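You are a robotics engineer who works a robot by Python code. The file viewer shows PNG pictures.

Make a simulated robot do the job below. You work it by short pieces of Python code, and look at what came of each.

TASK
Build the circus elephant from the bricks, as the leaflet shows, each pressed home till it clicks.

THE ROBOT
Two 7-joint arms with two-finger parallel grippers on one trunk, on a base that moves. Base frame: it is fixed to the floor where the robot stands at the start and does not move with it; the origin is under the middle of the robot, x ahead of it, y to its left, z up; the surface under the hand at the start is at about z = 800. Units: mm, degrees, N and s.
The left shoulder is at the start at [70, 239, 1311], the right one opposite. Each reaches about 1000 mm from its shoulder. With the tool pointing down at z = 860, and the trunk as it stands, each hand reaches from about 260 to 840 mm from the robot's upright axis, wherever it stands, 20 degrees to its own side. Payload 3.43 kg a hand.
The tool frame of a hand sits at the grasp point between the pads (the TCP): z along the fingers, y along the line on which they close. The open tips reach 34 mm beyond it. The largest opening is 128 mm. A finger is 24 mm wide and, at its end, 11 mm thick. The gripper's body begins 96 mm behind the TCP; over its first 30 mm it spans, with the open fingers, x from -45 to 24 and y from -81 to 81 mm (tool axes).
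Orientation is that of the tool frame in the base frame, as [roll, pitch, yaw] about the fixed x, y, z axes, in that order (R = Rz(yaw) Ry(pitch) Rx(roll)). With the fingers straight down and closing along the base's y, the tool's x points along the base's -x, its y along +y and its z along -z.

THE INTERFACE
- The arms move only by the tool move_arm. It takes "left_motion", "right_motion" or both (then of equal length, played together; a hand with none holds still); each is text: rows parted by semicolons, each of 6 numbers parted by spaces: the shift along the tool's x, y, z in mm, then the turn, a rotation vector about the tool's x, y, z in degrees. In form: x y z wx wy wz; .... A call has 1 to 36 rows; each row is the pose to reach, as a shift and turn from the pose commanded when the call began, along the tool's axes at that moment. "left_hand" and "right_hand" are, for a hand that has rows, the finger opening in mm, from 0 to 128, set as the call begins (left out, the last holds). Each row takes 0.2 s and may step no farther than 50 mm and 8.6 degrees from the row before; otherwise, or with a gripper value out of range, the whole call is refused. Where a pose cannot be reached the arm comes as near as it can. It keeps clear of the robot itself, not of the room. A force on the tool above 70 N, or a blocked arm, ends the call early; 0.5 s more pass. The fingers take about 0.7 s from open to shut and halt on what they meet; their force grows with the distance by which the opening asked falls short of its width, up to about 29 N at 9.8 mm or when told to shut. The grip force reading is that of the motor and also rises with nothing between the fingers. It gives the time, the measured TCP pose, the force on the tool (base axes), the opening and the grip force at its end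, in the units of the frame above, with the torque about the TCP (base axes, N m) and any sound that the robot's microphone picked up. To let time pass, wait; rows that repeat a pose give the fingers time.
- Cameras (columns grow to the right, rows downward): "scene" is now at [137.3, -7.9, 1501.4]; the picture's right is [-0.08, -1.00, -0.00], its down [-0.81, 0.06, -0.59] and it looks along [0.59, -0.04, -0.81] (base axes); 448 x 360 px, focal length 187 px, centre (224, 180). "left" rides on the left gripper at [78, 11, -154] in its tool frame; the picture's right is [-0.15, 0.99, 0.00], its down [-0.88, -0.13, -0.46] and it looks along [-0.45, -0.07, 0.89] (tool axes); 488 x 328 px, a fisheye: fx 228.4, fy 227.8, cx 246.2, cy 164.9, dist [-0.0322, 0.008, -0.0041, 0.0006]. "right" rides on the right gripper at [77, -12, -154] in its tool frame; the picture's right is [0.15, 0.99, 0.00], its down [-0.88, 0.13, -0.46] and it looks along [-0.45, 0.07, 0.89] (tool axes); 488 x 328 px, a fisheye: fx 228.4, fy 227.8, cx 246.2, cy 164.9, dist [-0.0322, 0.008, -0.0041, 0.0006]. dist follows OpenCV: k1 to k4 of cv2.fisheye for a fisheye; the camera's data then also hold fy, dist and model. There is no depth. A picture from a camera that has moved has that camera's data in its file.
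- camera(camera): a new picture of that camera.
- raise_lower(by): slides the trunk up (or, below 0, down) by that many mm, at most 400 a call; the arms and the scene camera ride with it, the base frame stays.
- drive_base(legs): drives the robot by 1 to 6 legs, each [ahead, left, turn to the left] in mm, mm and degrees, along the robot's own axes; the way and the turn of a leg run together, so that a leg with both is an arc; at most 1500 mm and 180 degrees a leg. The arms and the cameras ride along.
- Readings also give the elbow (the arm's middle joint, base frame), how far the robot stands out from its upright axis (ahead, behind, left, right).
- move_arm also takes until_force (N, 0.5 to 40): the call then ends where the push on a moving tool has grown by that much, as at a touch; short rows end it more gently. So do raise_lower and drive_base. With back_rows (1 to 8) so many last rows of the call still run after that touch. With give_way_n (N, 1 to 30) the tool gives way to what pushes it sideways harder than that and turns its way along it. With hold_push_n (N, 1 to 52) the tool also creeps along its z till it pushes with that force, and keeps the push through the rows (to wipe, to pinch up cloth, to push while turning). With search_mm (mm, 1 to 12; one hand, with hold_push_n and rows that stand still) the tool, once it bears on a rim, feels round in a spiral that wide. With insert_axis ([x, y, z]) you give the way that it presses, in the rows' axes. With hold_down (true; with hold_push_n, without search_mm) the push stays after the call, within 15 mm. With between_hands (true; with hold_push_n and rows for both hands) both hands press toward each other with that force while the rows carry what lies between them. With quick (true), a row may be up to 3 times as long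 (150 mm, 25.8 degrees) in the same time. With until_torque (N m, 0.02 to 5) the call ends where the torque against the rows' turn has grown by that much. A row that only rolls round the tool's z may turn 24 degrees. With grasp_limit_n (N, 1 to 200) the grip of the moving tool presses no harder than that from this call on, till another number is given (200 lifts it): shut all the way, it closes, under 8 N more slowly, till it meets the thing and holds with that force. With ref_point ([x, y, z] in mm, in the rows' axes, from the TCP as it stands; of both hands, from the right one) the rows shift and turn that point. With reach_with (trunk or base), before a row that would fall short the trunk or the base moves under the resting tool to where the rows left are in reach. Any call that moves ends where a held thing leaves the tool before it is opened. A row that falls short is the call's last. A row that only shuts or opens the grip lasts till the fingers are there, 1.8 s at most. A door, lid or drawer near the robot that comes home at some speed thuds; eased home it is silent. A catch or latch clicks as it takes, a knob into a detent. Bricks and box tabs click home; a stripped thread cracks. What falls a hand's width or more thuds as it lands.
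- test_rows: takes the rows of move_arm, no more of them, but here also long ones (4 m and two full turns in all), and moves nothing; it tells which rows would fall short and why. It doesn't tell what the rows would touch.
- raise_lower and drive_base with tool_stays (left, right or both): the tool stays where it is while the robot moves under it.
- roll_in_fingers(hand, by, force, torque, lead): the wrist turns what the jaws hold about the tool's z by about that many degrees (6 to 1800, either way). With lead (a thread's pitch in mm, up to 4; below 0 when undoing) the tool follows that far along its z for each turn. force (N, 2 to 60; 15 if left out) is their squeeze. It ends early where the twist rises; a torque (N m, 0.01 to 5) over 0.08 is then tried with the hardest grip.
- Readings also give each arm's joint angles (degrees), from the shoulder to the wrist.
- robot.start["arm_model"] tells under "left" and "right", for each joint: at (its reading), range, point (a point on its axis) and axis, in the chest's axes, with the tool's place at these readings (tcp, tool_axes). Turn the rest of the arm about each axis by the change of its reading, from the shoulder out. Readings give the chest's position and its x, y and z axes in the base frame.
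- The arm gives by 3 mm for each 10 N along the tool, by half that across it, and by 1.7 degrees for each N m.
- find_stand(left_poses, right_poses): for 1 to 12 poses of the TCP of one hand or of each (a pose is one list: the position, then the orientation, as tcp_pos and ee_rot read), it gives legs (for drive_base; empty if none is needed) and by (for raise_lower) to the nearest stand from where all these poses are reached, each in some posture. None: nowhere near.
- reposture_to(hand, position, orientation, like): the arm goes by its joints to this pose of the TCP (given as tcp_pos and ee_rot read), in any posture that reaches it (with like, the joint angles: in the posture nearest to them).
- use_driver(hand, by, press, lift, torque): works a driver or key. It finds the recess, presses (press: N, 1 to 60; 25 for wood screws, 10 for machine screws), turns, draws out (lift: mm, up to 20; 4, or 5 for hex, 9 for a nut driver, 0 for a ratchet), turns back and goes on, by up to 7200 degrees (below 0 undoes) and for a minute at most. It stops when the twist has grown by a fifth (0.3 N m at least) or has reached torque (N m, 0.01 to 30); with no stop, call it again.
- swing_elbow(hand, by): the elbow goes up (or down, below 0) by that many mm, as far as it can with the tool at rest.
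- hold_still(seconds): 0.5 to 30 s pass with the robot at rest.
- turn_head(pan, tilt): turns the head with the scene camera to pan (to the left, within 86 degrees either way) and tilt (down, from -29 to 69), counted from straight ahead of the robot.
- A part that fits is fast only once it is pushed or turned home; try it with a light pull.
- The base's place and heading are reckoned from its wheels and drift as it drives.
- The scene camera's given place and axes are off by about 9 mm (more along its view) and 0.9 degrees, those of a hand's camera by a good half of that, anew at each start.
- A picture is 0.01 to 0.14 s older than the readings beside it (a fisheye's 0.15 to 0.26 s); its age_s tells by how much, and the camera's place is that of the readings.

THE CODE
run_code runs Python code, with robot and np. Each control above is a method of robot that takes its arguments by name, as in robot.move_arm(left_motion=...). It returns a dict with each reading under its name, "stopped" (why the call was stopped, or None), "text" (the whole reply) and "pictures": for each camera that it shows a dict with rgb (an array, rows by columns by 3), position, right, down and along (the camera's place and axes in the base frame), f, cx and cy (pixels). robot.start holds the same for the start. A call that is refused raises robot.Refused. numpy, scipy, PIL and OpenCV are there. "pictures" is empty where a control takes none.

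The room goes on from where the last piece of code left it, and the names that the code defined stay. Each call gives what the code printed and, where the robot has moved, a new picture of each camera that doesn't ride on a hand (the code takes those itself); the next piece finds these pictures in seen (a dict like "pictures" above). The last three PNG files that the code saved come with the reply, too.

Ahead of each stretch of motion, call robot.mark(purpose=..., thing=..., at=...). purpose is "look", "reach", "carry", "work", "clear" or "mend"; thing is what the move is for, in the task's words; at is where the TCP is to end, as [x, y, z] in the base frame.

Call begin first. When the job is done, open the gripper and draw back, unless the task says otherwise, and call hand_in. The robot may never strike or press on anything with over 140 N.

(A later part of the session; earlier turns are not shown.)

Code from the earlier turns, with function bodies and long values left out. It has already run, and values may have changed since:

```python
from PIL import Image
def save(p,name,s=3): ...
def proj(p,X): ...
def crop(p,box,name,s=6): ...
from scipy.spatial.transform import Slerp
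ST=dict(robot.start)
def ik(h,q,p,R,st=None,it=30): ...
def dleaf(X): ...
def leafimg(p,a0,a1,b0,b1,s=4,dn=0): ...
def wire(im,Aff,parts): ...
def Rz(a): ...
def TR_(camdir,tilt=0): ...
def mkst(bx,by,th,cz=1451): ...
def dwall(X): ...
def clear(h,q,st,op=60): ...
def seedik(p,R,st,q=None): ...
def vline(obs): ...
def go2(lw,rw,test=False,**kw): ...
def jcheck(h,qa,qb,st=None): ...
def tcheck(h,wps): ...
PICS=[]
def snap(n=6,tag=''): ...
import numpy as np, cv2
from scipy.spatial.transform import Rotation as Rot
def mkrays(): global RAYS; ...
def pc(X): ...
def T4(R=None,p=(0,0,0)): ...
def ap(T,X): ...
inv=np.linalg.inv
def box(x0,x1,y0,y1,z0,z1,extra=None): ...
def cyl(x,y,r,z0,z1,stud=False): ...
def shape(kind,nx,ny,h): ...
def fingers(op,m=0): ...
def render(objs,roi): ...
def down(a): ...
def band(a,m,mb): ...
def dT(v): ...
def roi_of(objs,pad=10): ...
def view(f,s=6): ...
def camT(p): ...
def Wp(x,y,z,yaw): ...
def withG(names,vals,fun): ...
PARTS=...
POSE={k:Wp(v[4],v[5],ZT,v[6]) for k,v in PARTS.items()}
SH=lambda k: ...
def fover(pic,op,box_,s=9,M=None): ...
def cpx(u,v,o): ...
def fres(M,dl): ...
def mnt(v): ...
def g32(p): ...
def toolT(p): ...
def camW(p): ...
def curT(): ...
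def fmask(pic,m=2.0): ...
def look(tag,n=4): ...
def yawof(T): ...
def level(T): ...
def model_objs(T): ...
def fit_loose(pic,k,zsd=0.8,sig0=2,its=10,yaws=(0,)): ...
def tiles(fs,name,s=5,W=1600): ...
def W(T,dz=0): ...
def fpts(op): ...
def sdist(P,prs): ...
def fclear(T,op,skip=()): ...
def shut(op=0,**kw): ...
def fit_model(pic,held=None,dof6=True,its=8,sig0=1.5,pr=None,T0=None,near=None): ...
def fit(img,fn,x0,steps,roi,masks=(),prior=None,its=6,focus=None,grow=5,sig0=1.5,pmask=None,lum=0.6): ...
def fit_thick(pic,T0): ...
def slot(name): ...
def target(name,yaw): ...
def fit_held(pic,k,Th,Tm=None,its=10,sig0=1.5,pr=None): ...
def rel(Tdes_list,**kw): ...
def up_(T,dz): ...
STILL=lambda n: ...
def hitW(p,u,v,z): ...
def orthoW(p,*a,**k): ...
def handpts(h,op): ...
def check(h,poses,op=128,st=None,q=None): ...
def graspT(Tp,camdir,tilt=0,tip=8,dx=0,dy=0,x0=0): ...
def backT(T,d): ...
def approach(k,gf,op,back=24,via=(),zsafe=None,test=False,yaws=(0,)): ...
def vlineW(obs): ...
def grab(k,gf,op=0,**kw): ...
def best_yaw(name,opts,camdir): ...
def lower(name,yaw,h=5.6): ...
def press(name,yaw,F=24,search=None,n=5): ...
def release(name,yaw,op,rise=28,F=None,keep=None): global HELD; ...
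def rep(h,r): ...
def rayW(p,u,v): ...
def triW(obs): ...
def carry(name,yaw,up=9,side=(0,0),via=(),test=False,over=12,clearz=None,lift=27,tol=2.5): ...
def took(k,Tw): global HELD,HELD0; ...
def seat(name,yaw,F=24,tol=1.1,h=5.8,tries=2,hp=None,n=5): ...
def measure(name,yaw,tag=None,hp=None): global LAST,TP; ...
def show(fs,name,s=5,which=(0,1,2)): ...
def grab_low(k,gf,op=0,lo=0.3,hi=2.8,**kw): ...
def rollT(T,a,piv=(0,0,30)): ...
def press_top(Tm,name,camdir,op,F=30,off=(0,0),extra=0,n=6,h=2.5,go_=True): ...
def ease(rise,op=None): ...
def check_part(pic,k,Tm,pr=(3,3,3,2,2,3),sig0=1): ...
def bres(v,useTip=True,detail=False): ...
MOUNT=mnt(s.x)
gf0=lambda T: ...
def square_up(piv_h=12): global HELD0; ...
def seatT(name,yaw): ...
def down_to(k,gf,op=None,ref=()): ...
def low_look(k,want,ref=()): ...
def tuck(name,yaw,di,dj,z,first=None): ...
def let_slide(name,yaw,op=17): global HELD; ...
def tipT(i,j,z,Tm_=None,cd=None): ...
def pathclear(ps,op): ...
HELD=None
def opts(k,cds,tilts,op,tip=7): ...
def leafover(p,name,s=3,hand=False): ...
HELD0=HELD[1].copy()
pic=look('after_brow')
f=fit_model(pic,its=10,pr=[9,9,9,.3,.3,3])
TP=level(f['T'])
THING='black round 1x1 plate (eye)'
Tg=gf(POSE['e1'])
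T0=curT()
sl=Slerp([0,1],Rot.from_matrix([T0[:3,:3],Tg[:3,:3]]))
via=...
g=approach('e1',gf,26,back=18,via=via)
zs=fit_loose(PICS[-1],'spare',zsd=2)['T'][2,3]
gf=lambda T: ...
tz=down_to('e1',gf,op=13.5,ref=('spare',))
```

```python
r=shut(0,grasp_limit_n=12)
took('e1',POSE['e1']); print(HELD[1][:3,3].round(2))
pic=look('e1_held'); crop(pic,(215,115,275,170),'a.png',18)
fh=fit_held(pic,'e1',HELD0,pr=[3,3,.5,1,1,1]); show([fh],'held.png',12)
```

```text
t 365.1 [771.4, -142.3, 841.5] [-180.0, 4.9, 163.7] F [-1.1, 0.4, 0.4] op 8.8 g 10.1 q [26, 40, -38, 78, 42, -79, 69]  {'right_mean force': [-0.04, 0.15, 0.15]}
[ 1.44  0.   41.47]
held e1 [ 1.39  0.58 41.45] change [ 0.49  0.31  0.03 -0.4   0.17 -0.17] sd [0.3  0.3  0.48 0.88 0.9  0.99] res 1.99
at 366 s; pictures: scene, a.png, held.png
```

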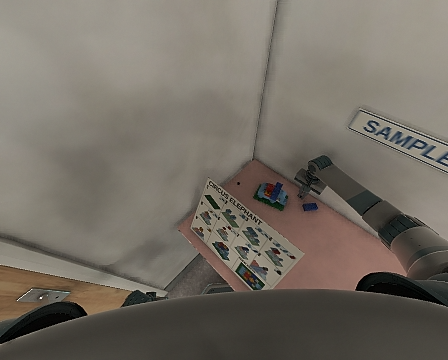

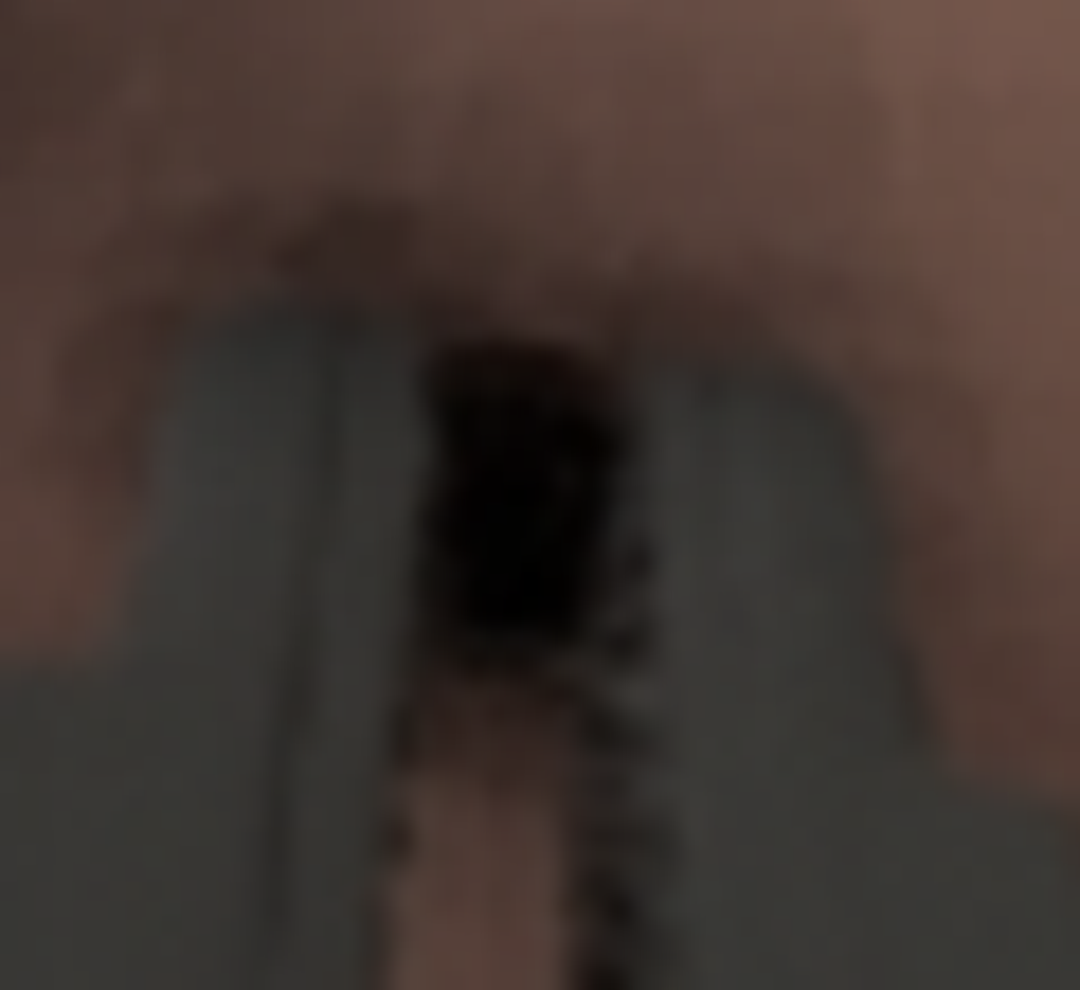

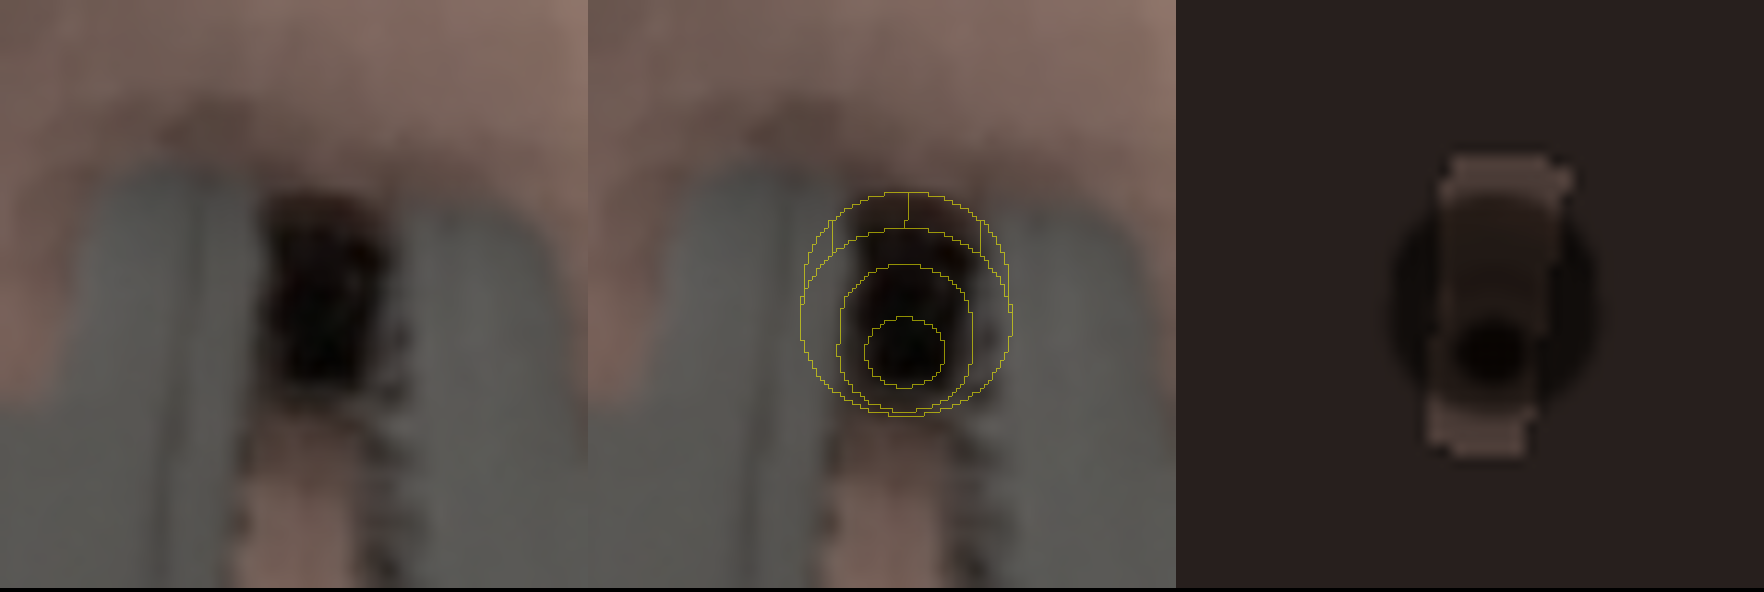

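```python
def set_round(camdir,tilt,pos):
    global HELD0
    Rt=TR_(camdir,tilt); HELD[1]=T4(Rt.T@Rz(yawof(TP)),pos); HELD0=HELD[1].copy()
set_round(yawof(TP)+270,5,[1.4,0.3,41.45]); YW=0
print(fclear(TP@target('eye2',0)@inv(HELD[1]),9))
r=carry('eye2',YW,up=9,via=[(748,-115,0.3)],lift=60)
if r is not None:
    E=measure('eye2',YW,hp=[1,.2,.3,.3,.3,.05]); print(E[:3,3].round(2)); crop(LAST[0],(195,95,295,185),'a.png',12)
```

```text
{'m_ears': 1.9, 'm_brow': 2.8, 'm_head': 21.1, 'm_red2': 24.1}
carry 13 ('brow', 4.4) {'leaf': [138.0, 185.0, 162.0, 165.0], 'wall': [17.0, 12.0, 19.0, 127.0], 'short': np.float64(0.0), 'q': [31.0, 37.0, -43.0, 96.0, 42.0, -94.0, 70.0], 'el': [541.0, -349.0, 1158.0]}
t 368.8 [707.1, -45.5, 932.6] [-179.9, 5.0, 177.6] F [0.1, -0.1, 0.5] op 8.8 g 10.4 q [31, 38, -44, 97, 43, -94, 72]  
model [702.4   -4.94 799.82] [ 3.000e-02 -9.000e-02 -9.208e+01] sd [0.04 0.03 0.07 0.03 0.03 0.02] res 3.26 it 5
held e1 [ 1.49  0.31 41.63] change [-0.01 -0.07 -0.18 -0.05 -0.02  0.  ] sd [0.23 0.13 0.24 0.29 0.3  0.05] res 2.44
part in its slot frame [0.29 0.44 7.72] [ 0.02 -0.02 -0.33]
[0.29 0.44 7.72]
at 369 s; pictures: scene, model.png, held.png, a.png
```

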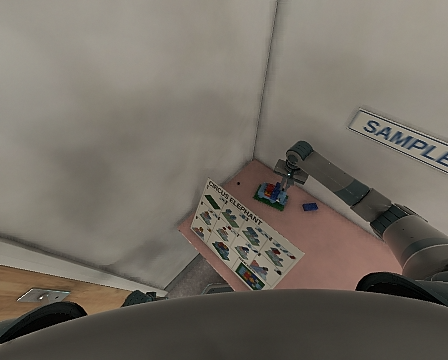

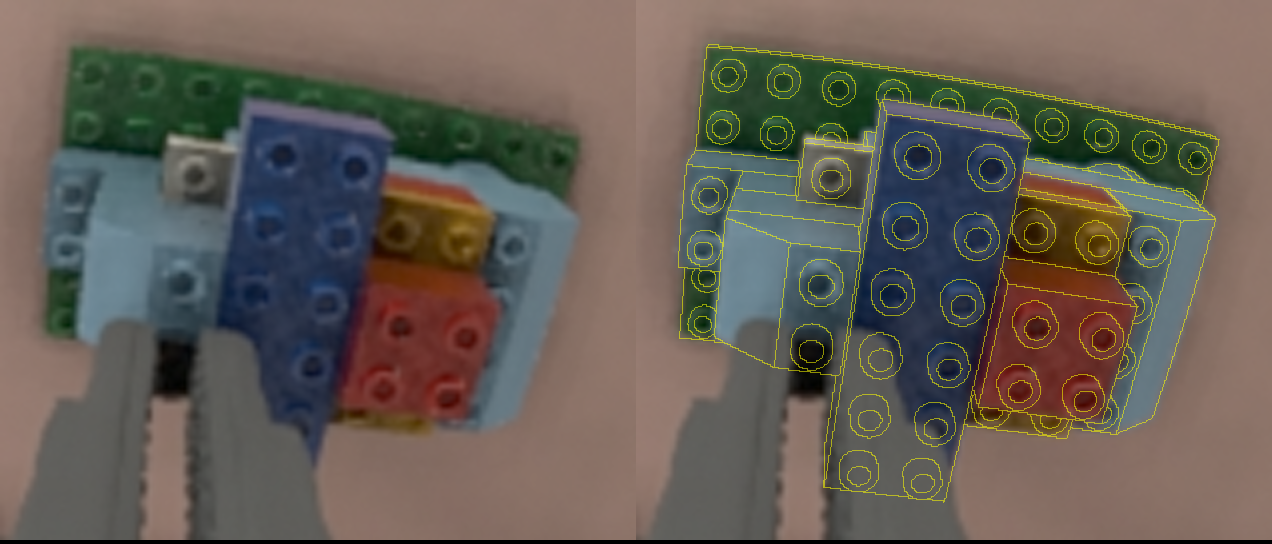

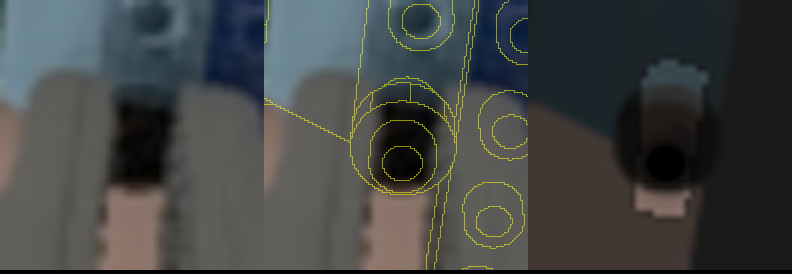

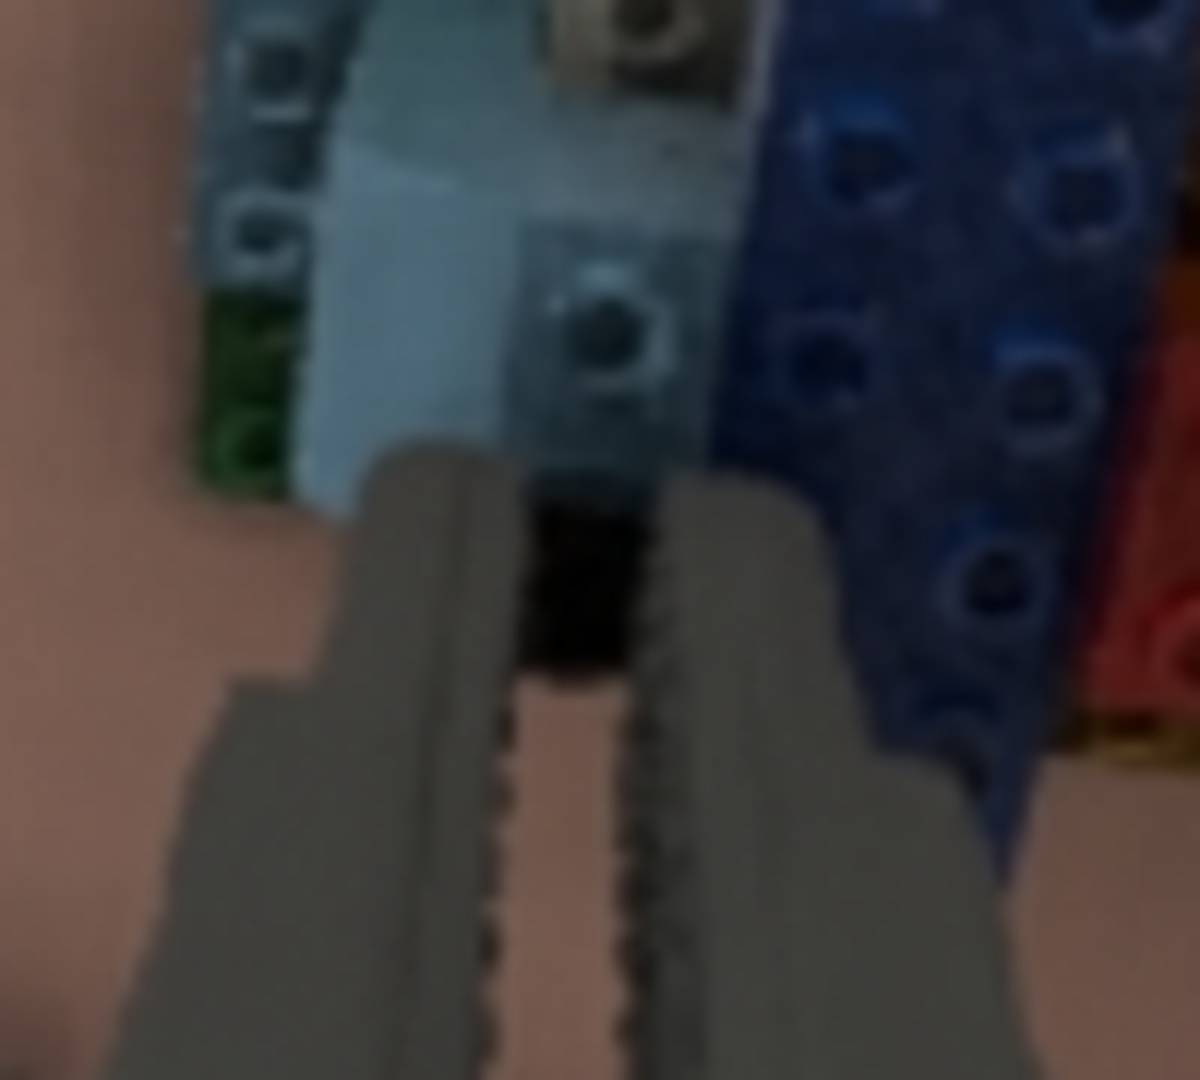

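```python
HP=[1,.2,.3,.3,.3,.05]
lower('eye2',YW,5.6); E=measure('eye2',YW,hp=HP); print(ST['right_mean force'])
if np.hypot(*E[:2,3])<0.6: r=press('eye2',YW,F=14,n=5); print(r.get('heard'))
```

```text
t 369.9 [706.7, -44.3, 932.5] [-179.9, 5.1, 177.9] F [-0.2, 0.0, 0.3] op 8.8 g 10.4 q [31, 38, -44, 97, 43, -94, 72]  
model [702.67  -4.45 801.32] [ 7.000e-02 -1.000e-01 -9.228e+01] sd [0.04 0.03 0.07 0.03 0.03 0.02] res 3.39 it 3
held e1 [ 1.51  0.37 41.59] change [-0.07 -0.1  -0.15 -0.08 -0.03  0.  ] sd [0.25 0.14 0.24 0.29 0.3  0.05] res 2.56
part in its slot frame [-0.19  0.03  6.04] [-0.05 -0.03  0.17]
[0.17, -0.19, 0.19]
t 371.6 [705.7, -45.7, 923.5] [-180.0, 5.1, 177.9] F [-2.4, -1.9, 13.8] op 8.8 g 10.4 q [31, 37, -44, 96, 42, -93, 71]  {'right_mean force': [0.0, -0.75, 7.54], 'heard': 'click'}
from seat [-1.07 -0.91 -2.66]
click
at 372 s; pictures: scene, model.png, held.png
```

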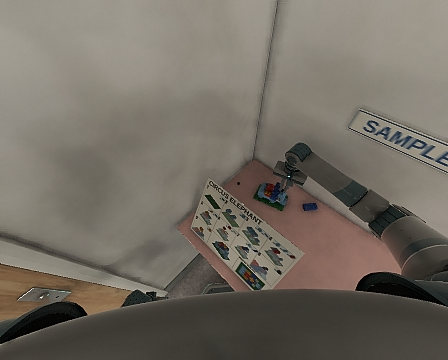

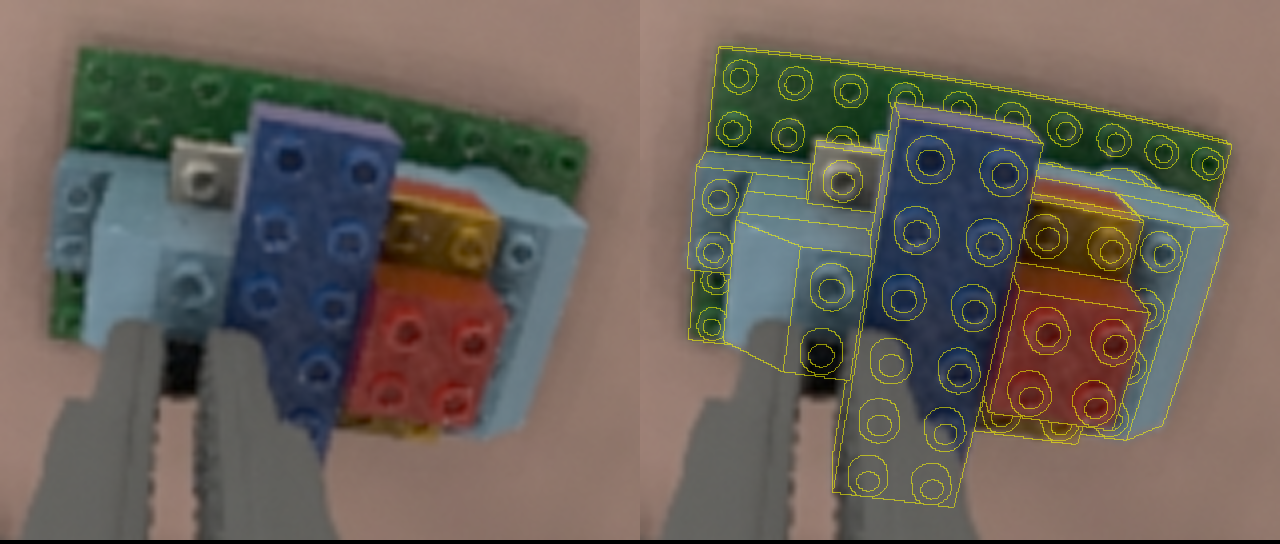

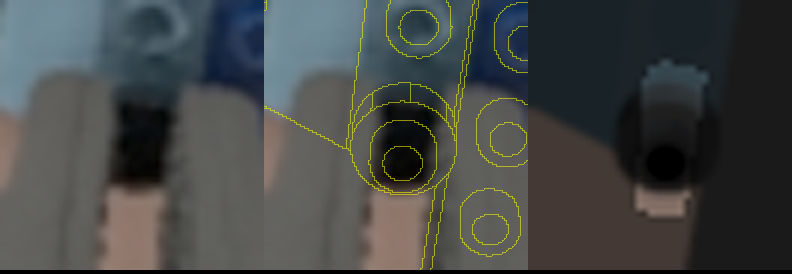

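```python
r=release('eye2',YW,18,rise=24)
gf=lambda T:graspT(T,250,5,tip=7.2)
Tg=gf(POSE['e2']); T0=curT(); sl=Slerp([0,1],Rot.from_matrix([T0[:3,:3],Tg[:3,:3]]))
via=[(np.array([700,5,950.]),sl(0.35).as_matrix()),(np.array([695,90,930.]),sl(0.85).as_matrix()),(np.array([699,160,882.]),sl(1).as_matrix())]
g=approach('e2',gf,26,back=18,via=via)
if g is not None: save(PICS[-1],'a.png',3); show([g],'c.png',12)
```

```text
t 372.2 [705.7, -45.6, 923.5] [-179.8, 5.0, 178.0] F [1.6, -0.5, 4.4] op 8.8 g 10.4 q [30, 37, -44, 96, 42, -93, 71]  
t 374.1 [703.6, -44.9, 946.3] [-179.8, 5.0, 178.0] F [-0.1, -0.3, 0.6] op 18.1 g 0.0 q [31, 38, -43, 99, 43, -96, 72]  
grasp [704.7 177.9 841.9] {'e2': 6.6, 'plate': 85.6, 'm_bodyR': 95.0, 'm_legC': 98.0} on the way ('m_red2', 12.6) {'leaf': [109.0, 133.0, 106.0, 98.0], 'wall': [24.0, 23.0, 31.0, 127.0], 'short': np.float64(0.0), 'q': [48.0, 11.0, -63.0, 52.0, 49.0, -71.0, -3.0], 'el': [550.0, -129.0, 1177.0]}
t 377.9 [707.5, 175.4, 861.3] [-180.0, 5.0, -110.0] F [-0.1, 0.3, -1.4] op 25.7 g 0.1 q [48, 14, -62, 59, 48, -75, 0]  
e2 [707.6 180.8 799.7] yaw -25.9 moved [ 1.8  0.1 -0.1] sd [0.09 0.27 0.54 4.66] res 1.64
at 378 s; pictures: scene, a.png, c.png
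```

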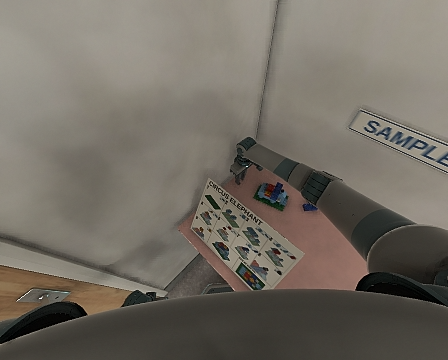

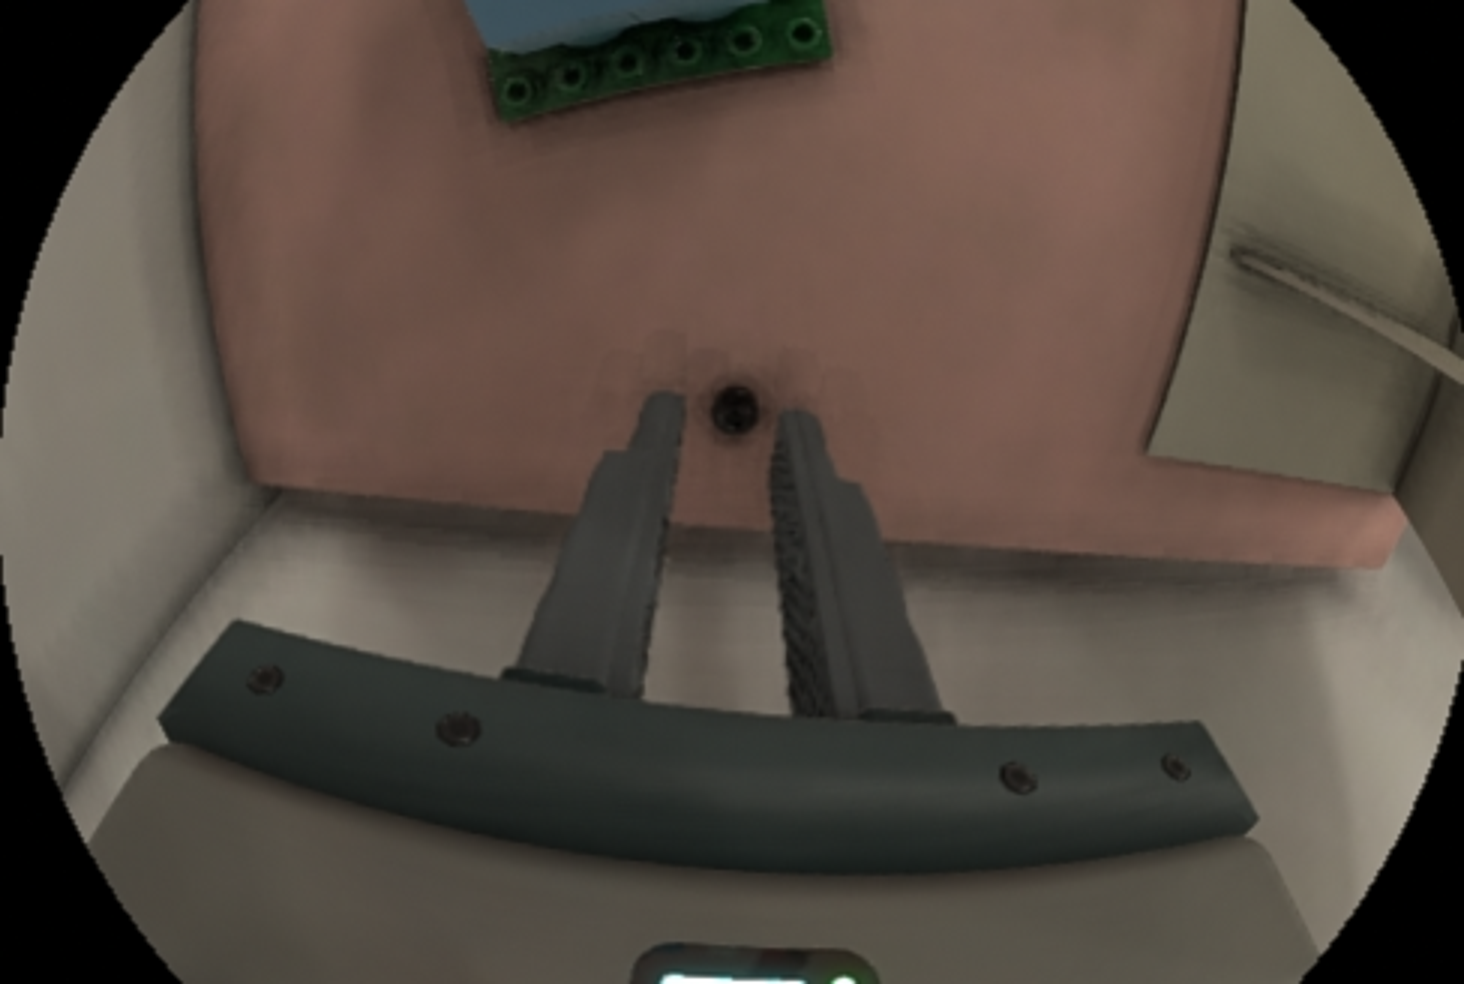

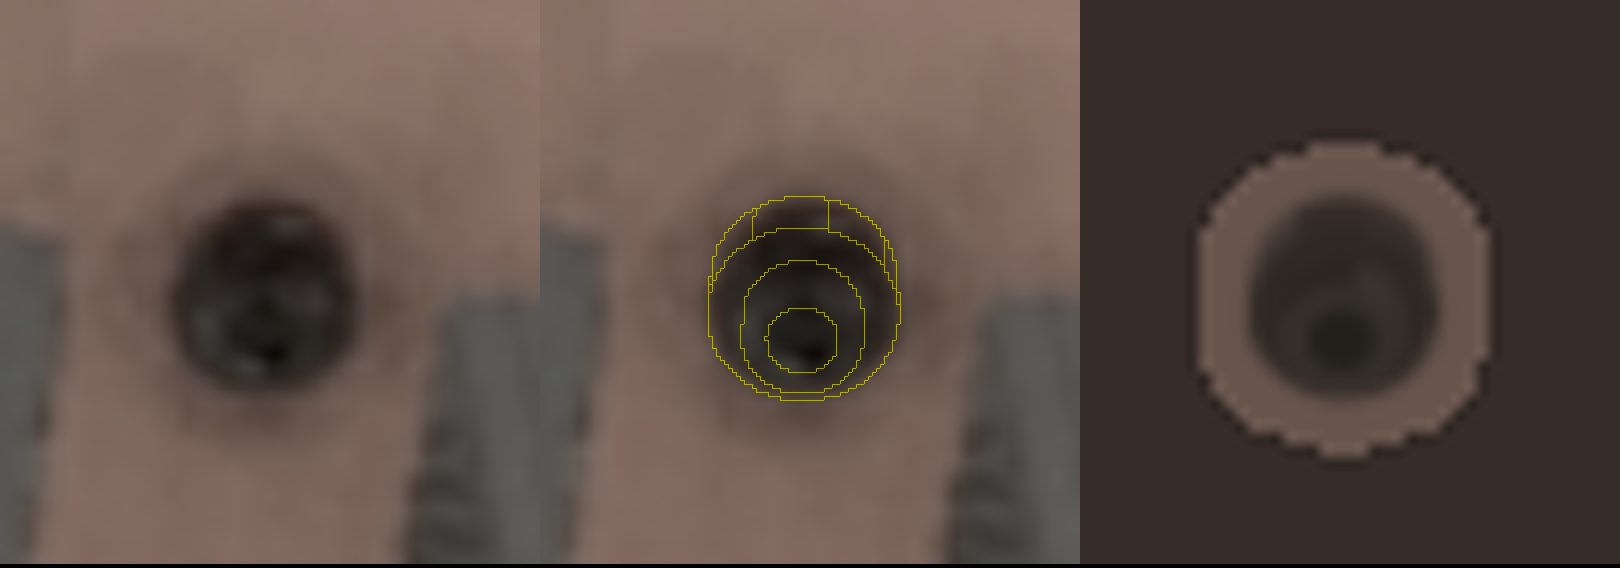

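```python
gf=lambda T:graspT(T,250,5,tip=7.0,x0=-1.5)
robot.mark(purpose='reach',thing=THING,at=gf(POSE['e2'])[:3,3].round().tolist())
tz=down_to('e2',gf,op=13.5); print(tz,ST['right_opening']); crop(PICS[-1],(215,115,275,170),'a.png',18)
```

```text
{'e2': 1.7, 'plate': 86.3, 'm_bodyR': 95.7, 'm_legC': 98.3}
t 379.7 [703.1, 176.4, 842.3] [-180.0, 4.9, -110.1] F [0.3, 0.7, 0.5] op 13.3 g 0.1 q [47, 12, -62, 55, 47, -73, -2]  
e2 [705.6 181.  798.9] yaw -19.7 moved [-2.   0.2 -0.8] sd [0.22 0.46 0.85 4.31] res 1.65
tips over the table 8.28 [] part in tool [-1.28 -0.82 43.45] wanted [-0.79  0.   42.15] F [0.35, -0.33, -0.05]
8.279408681803488 13.3
at 380 s; pictures: scene, c.png, a.png
```

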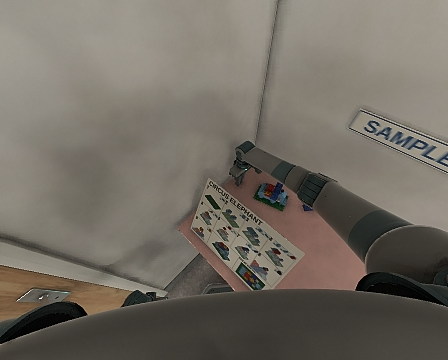

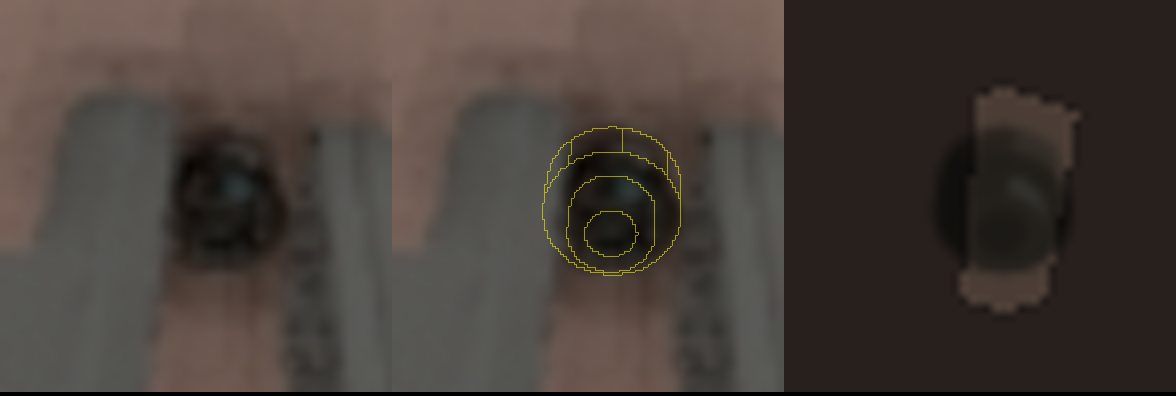

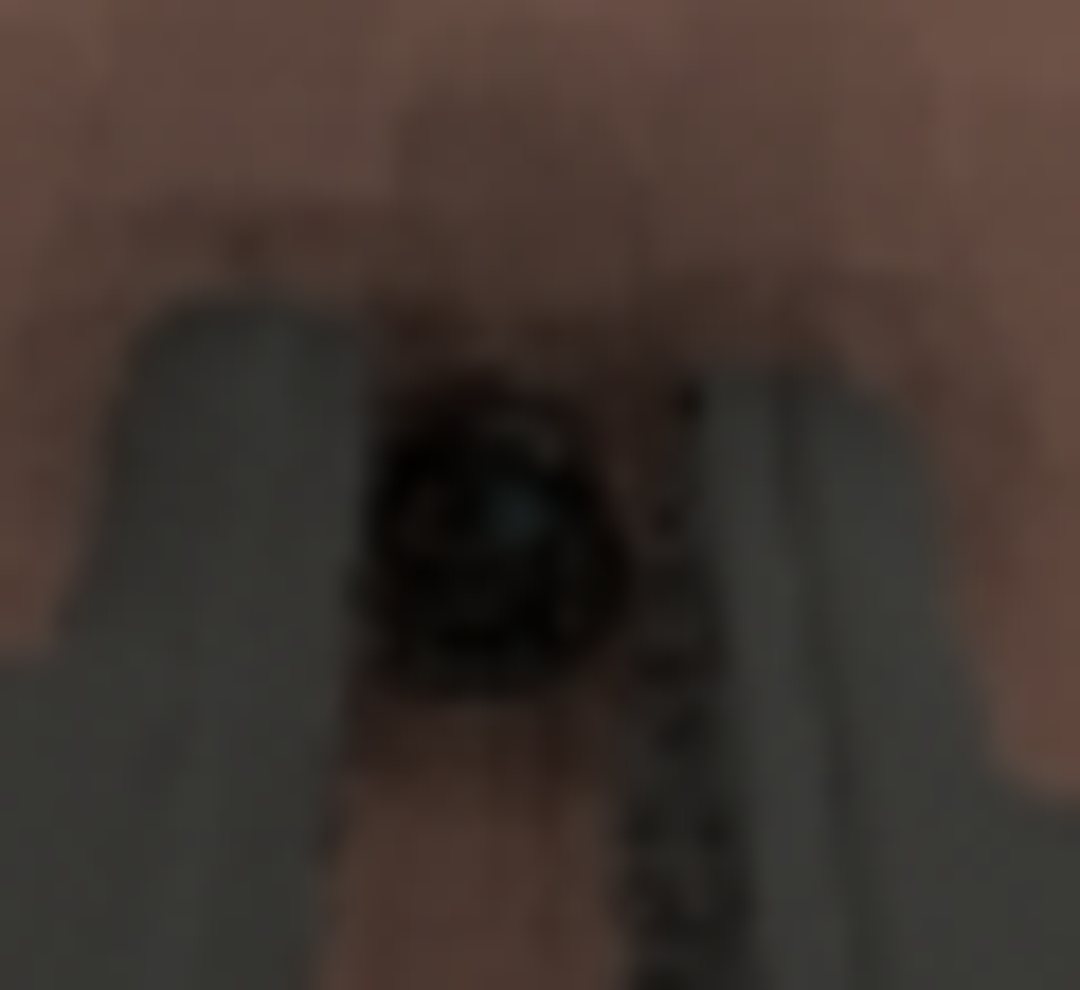

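```python
T0=curT(); T1=T0@T4(None,[0,-0.8,0])
r=rel([up_(T1,-1.2),up_(T1,-2.4)],until_force=1.5); touched=bool(r['stopped'])
r=shut(0,grasp_limit_n=12)
took('e2',POSE['e2']); print(HELD[1][:3,3].round(2),touched)
if touched: HELD[1][2,3]=HELD0[2,3]=41.0
pic=look('e2_held'); crop(pic,(215,115,275,170),'a.png',18)
fh=fit_held(pic,'e2',HELD0,pr=[3,3,.5,1,1,1]); show([fh],'held.png',12)
```

```text
t 381.3 [705.0, 177.2, 841.5] [-180.0, 4.9, -110.1] F [-0.2, 0.4, 0.7] op 13.3 g 0.0 q [47, 12, -62, 54, 47, -73, -2] STOP stopped in row 2 (right hand): the force on the tool changed by as much as was asked; the commanded pose now l 
t 382.0 [705.0, 176.2, 840.6] [179.8, 5.2, -110.0] F [0.1, 1.2, 0.3] op 8.5 g 17.2 q [47, 12, -62, 54, 47, -72, -2]  {'right_mean force': [0.05, 0.03, 0.56]}
[-0.91  0.   41.94] True
held e2 [-1.3   0.28 41.07] change [-0.28  0.39 -0.04 -0.38  0.23 -0.15] sd [0.29 0.36 0.49 0.92 0.95 0.97] res 2.85
at 382 s; pictures: scene, a.png, held.png
```

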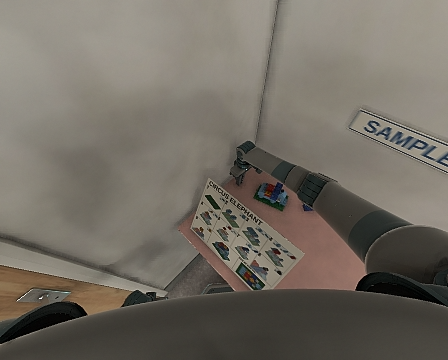

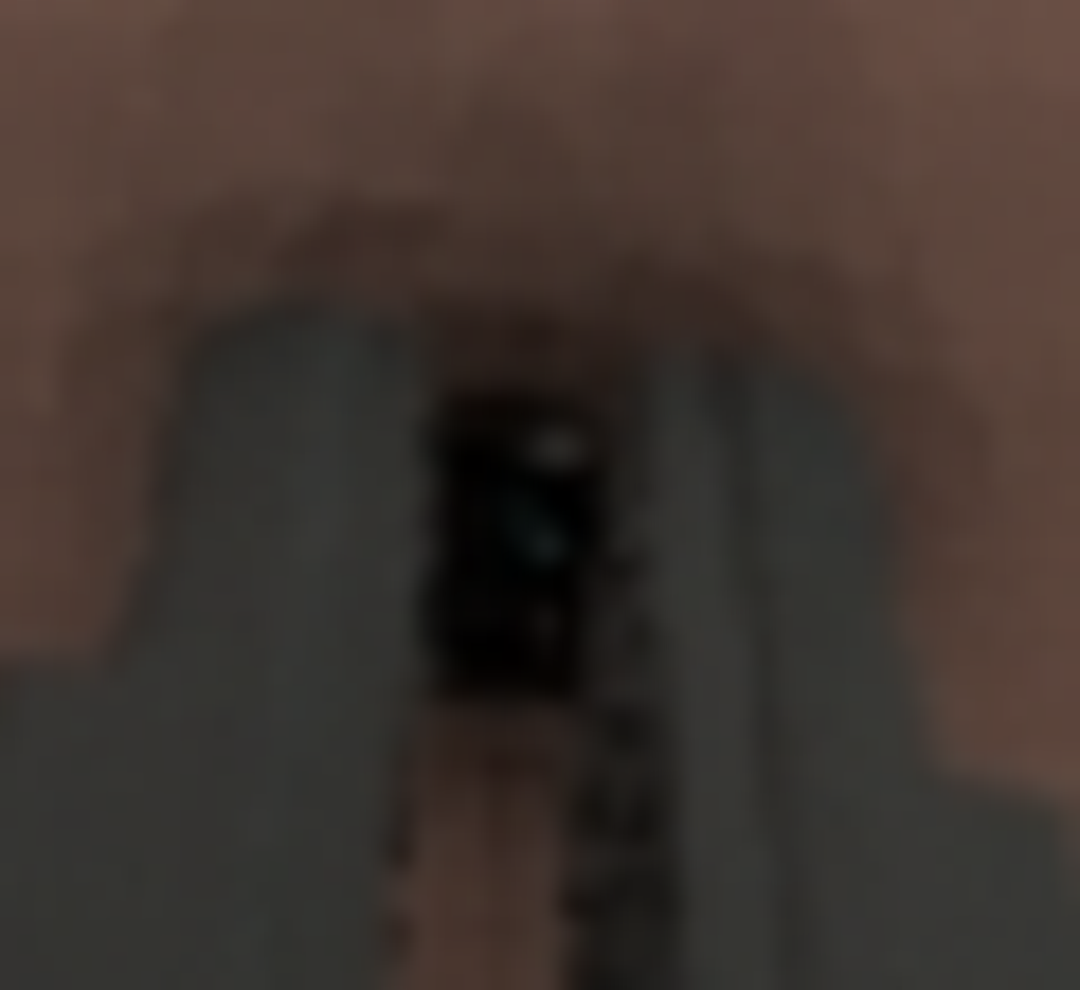

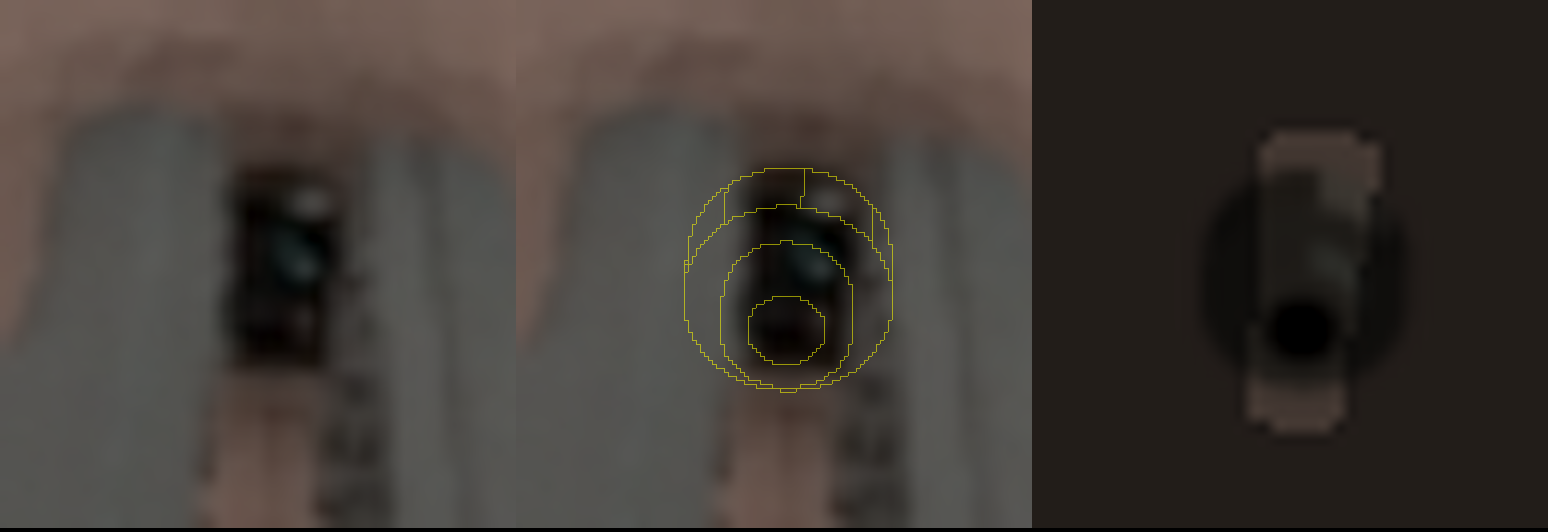

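```python
pe2=snap(12,'e2_held_b'); pe1=[p for p in PICS if p['tag']=='e1_held'][-1]; pl2=[p for p in PICS if p['tag']=='low_e2'][-1]; pl1=[p for p in PICS if p['tag']=='low_e1'][-1]
ims=[]
for p in (pl1,pe1,pl2,pe2):
    a=np.clip(p['rgb'][125:165,228:260]/110,0,1)**0.6*255; ims.append(np.asarray(Image.fromarray(a.astype(np.uint8)).resize((32*14,40*14),Image.BICUBIC)))
Image.fromarray(np.concatenate(ims,1)).save('a.png')
def edge_rows(Th):
    a=np.linspace(0,2*np.pi,90); P=np.r_[[[7.65*np.cos(t),7.65*np.sin(t),z] for t in a for z in (0,6.4)],[[4.75*np.cos(t),4.75*np.sin(t),11] for t in a]]
    C=ap(inv(MOUNT)@Th,P); q=dict(pe2); q.update(position=np.zeros(3),right=[1,0,0],down=[0,1,0],along=[0,0,1]); uv=proj(q,C); return uv[:,1].min().round(2),uv[:,1].max().round(2)
for p in (pe1,pe2):
    print(p['tag'],[ (v,int(p['rgb'][v,241+ (1 if v<143 else 0):244+(1 if v<143 else 0),0].mean())) for v in range(131,159)])
for tl,pos in ((5,[1.45,.3,41.5]),(5,[-1.3,.3,41]),(0,[-1.3,.3,40.5]),(-5,[-1.3,.3,41])):
    print(tl,pos,edge_rows(T4(TR_(0,tl).T,pos)))
```

```text
e1_held [(131, 63), (132, 57), (133, 48), (134, 27), (135, 19), (136, 15), (137, 9), (138, 7), (139, 6), (140, 5), (141, 4), (142, 2), (143, 2), (144, 2), (145, 3), (146, 3), (147, 3), (148, 2), (149, 6), (150, 16), (151, 19), (152, 29), (153, 41), (154, 44), (155, 49), (156, 53), (157, 55), (158, 58)]
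e2_held_b [(131, 60), (132, 51), (133, 44), (134, 44), (135, 42), (136, 32), (137, 16), (138, 14), (139, 15), (140, 11), (141, 3), (142, 5), (143, 7), (144, 6), (145, 4), (146, 2), (147, 4), (148, 6), (149, 6), (150, 2), (151, 2), (152, 6), (153, 18), (154, 36), (155, 45), (156, 46), (157, 45), (158, 51)]
5 [1.45, 0.3, 41.5] (np.float64(133.36), np.float64(152.02))
5 [-1.3, 0.3, 41] (np.float64(136.44), np.float64(155.04))
0 [-1.3, 0.3, 40.5] (np.float64(136.35), np.float64(155.06))
-5 [-1.3, 0.3, 41] (np.float64(135.94), np.float64(154.52))
at 382 s; pictures: a.png
```

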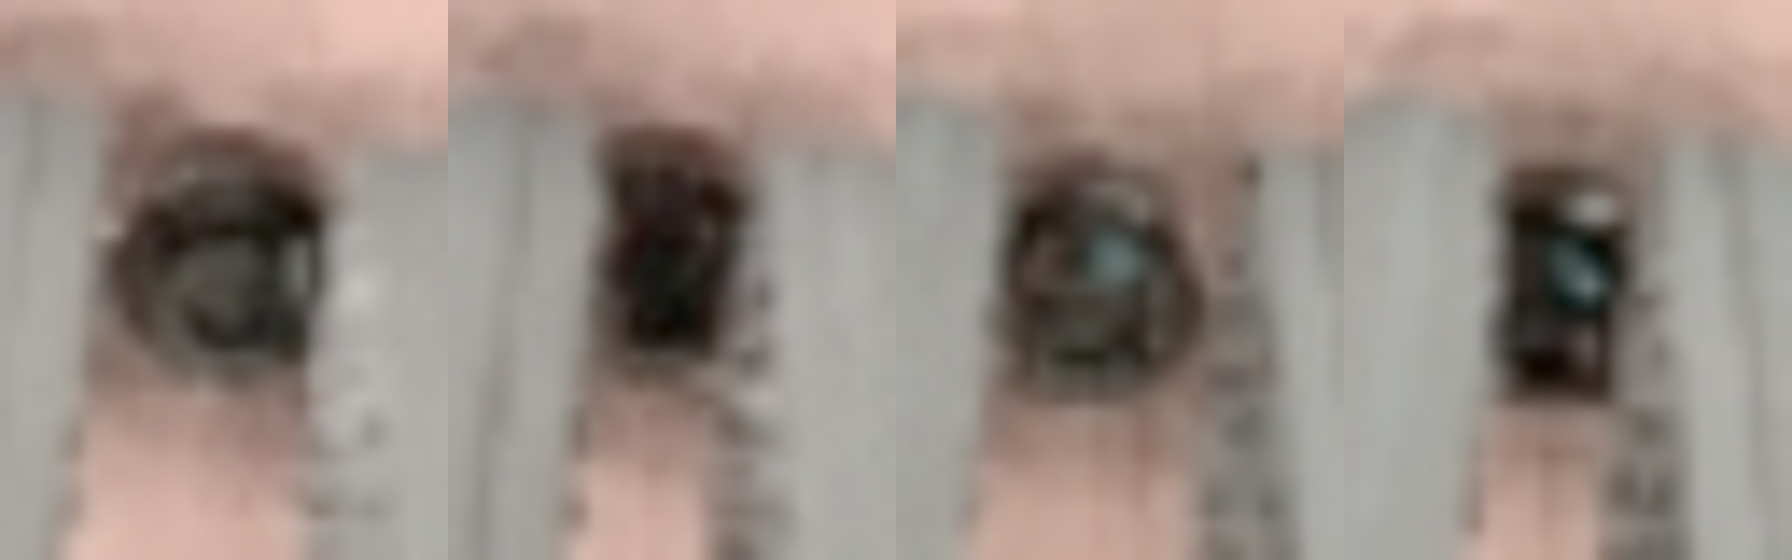

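```python
set_round(yawof(TP)+270,5,[-1.25,0.3,41.0]); YW=0
print(fclear(TP@target('eye1',0)@inv(HELD[1]),9))
r=carry('eye1',YW,up=10,side=(0,-3),via=[(690,125,0.2),(672,30,0.75)],lift=55)
if r is not None:
    E=measure('eye1',YW,hp=[.3,.2,.3,.3,.3,.05]); print(E[:3,3].round(2)); crop(LAST[0],(195,95,295,185),'a.png',12)
```

```text
{'m_ears': 1.2, 'm_e1': 1.5, 'm_brow': 2.4, 'm_head': 21.2}
carry 19 ('e1', 4.9) {'leaf': [94.0, 130.0, 111.0, 102.0], 'wall': [26.0, 26.0, 33.0, 143.0], 'short': np.float64(0.0), 'q': [28.0, 37.0, -41.0, 100.0, 41.0, -96.0, 72.0], 'el': [531.0, -353.0, 1149.0]}
t 387.2 [685.7, -42.8, 934.6] [-179.9, 5.2, 177.8] F [0.3, -0.5, 0.9] op 8.5 g 17.4 q [28, 37, -41, 101, 40, -96, 73]  
model [702.    -4.74 800.73] [-6.000e-02 -1.800e-01 -9.232e+01] sd [0.04 0.04 0.08 0.04 0.03 0.02] res 3.43 it 4
held e2 [-1.02  0.21 41.24] change [ 0.09 -0.2  -0.26  0.1   0.04  0.  ] sd [0.22 0.15 0.26 0.29 0.3  0.05] res 3.23
part in its slot frame [-1.   -1.28  9.57] [0.37 0.11 0.11]
[-1.   -1.28  9.57]
at 388 s; pictures: scene, model.png, held.png, a.png
```

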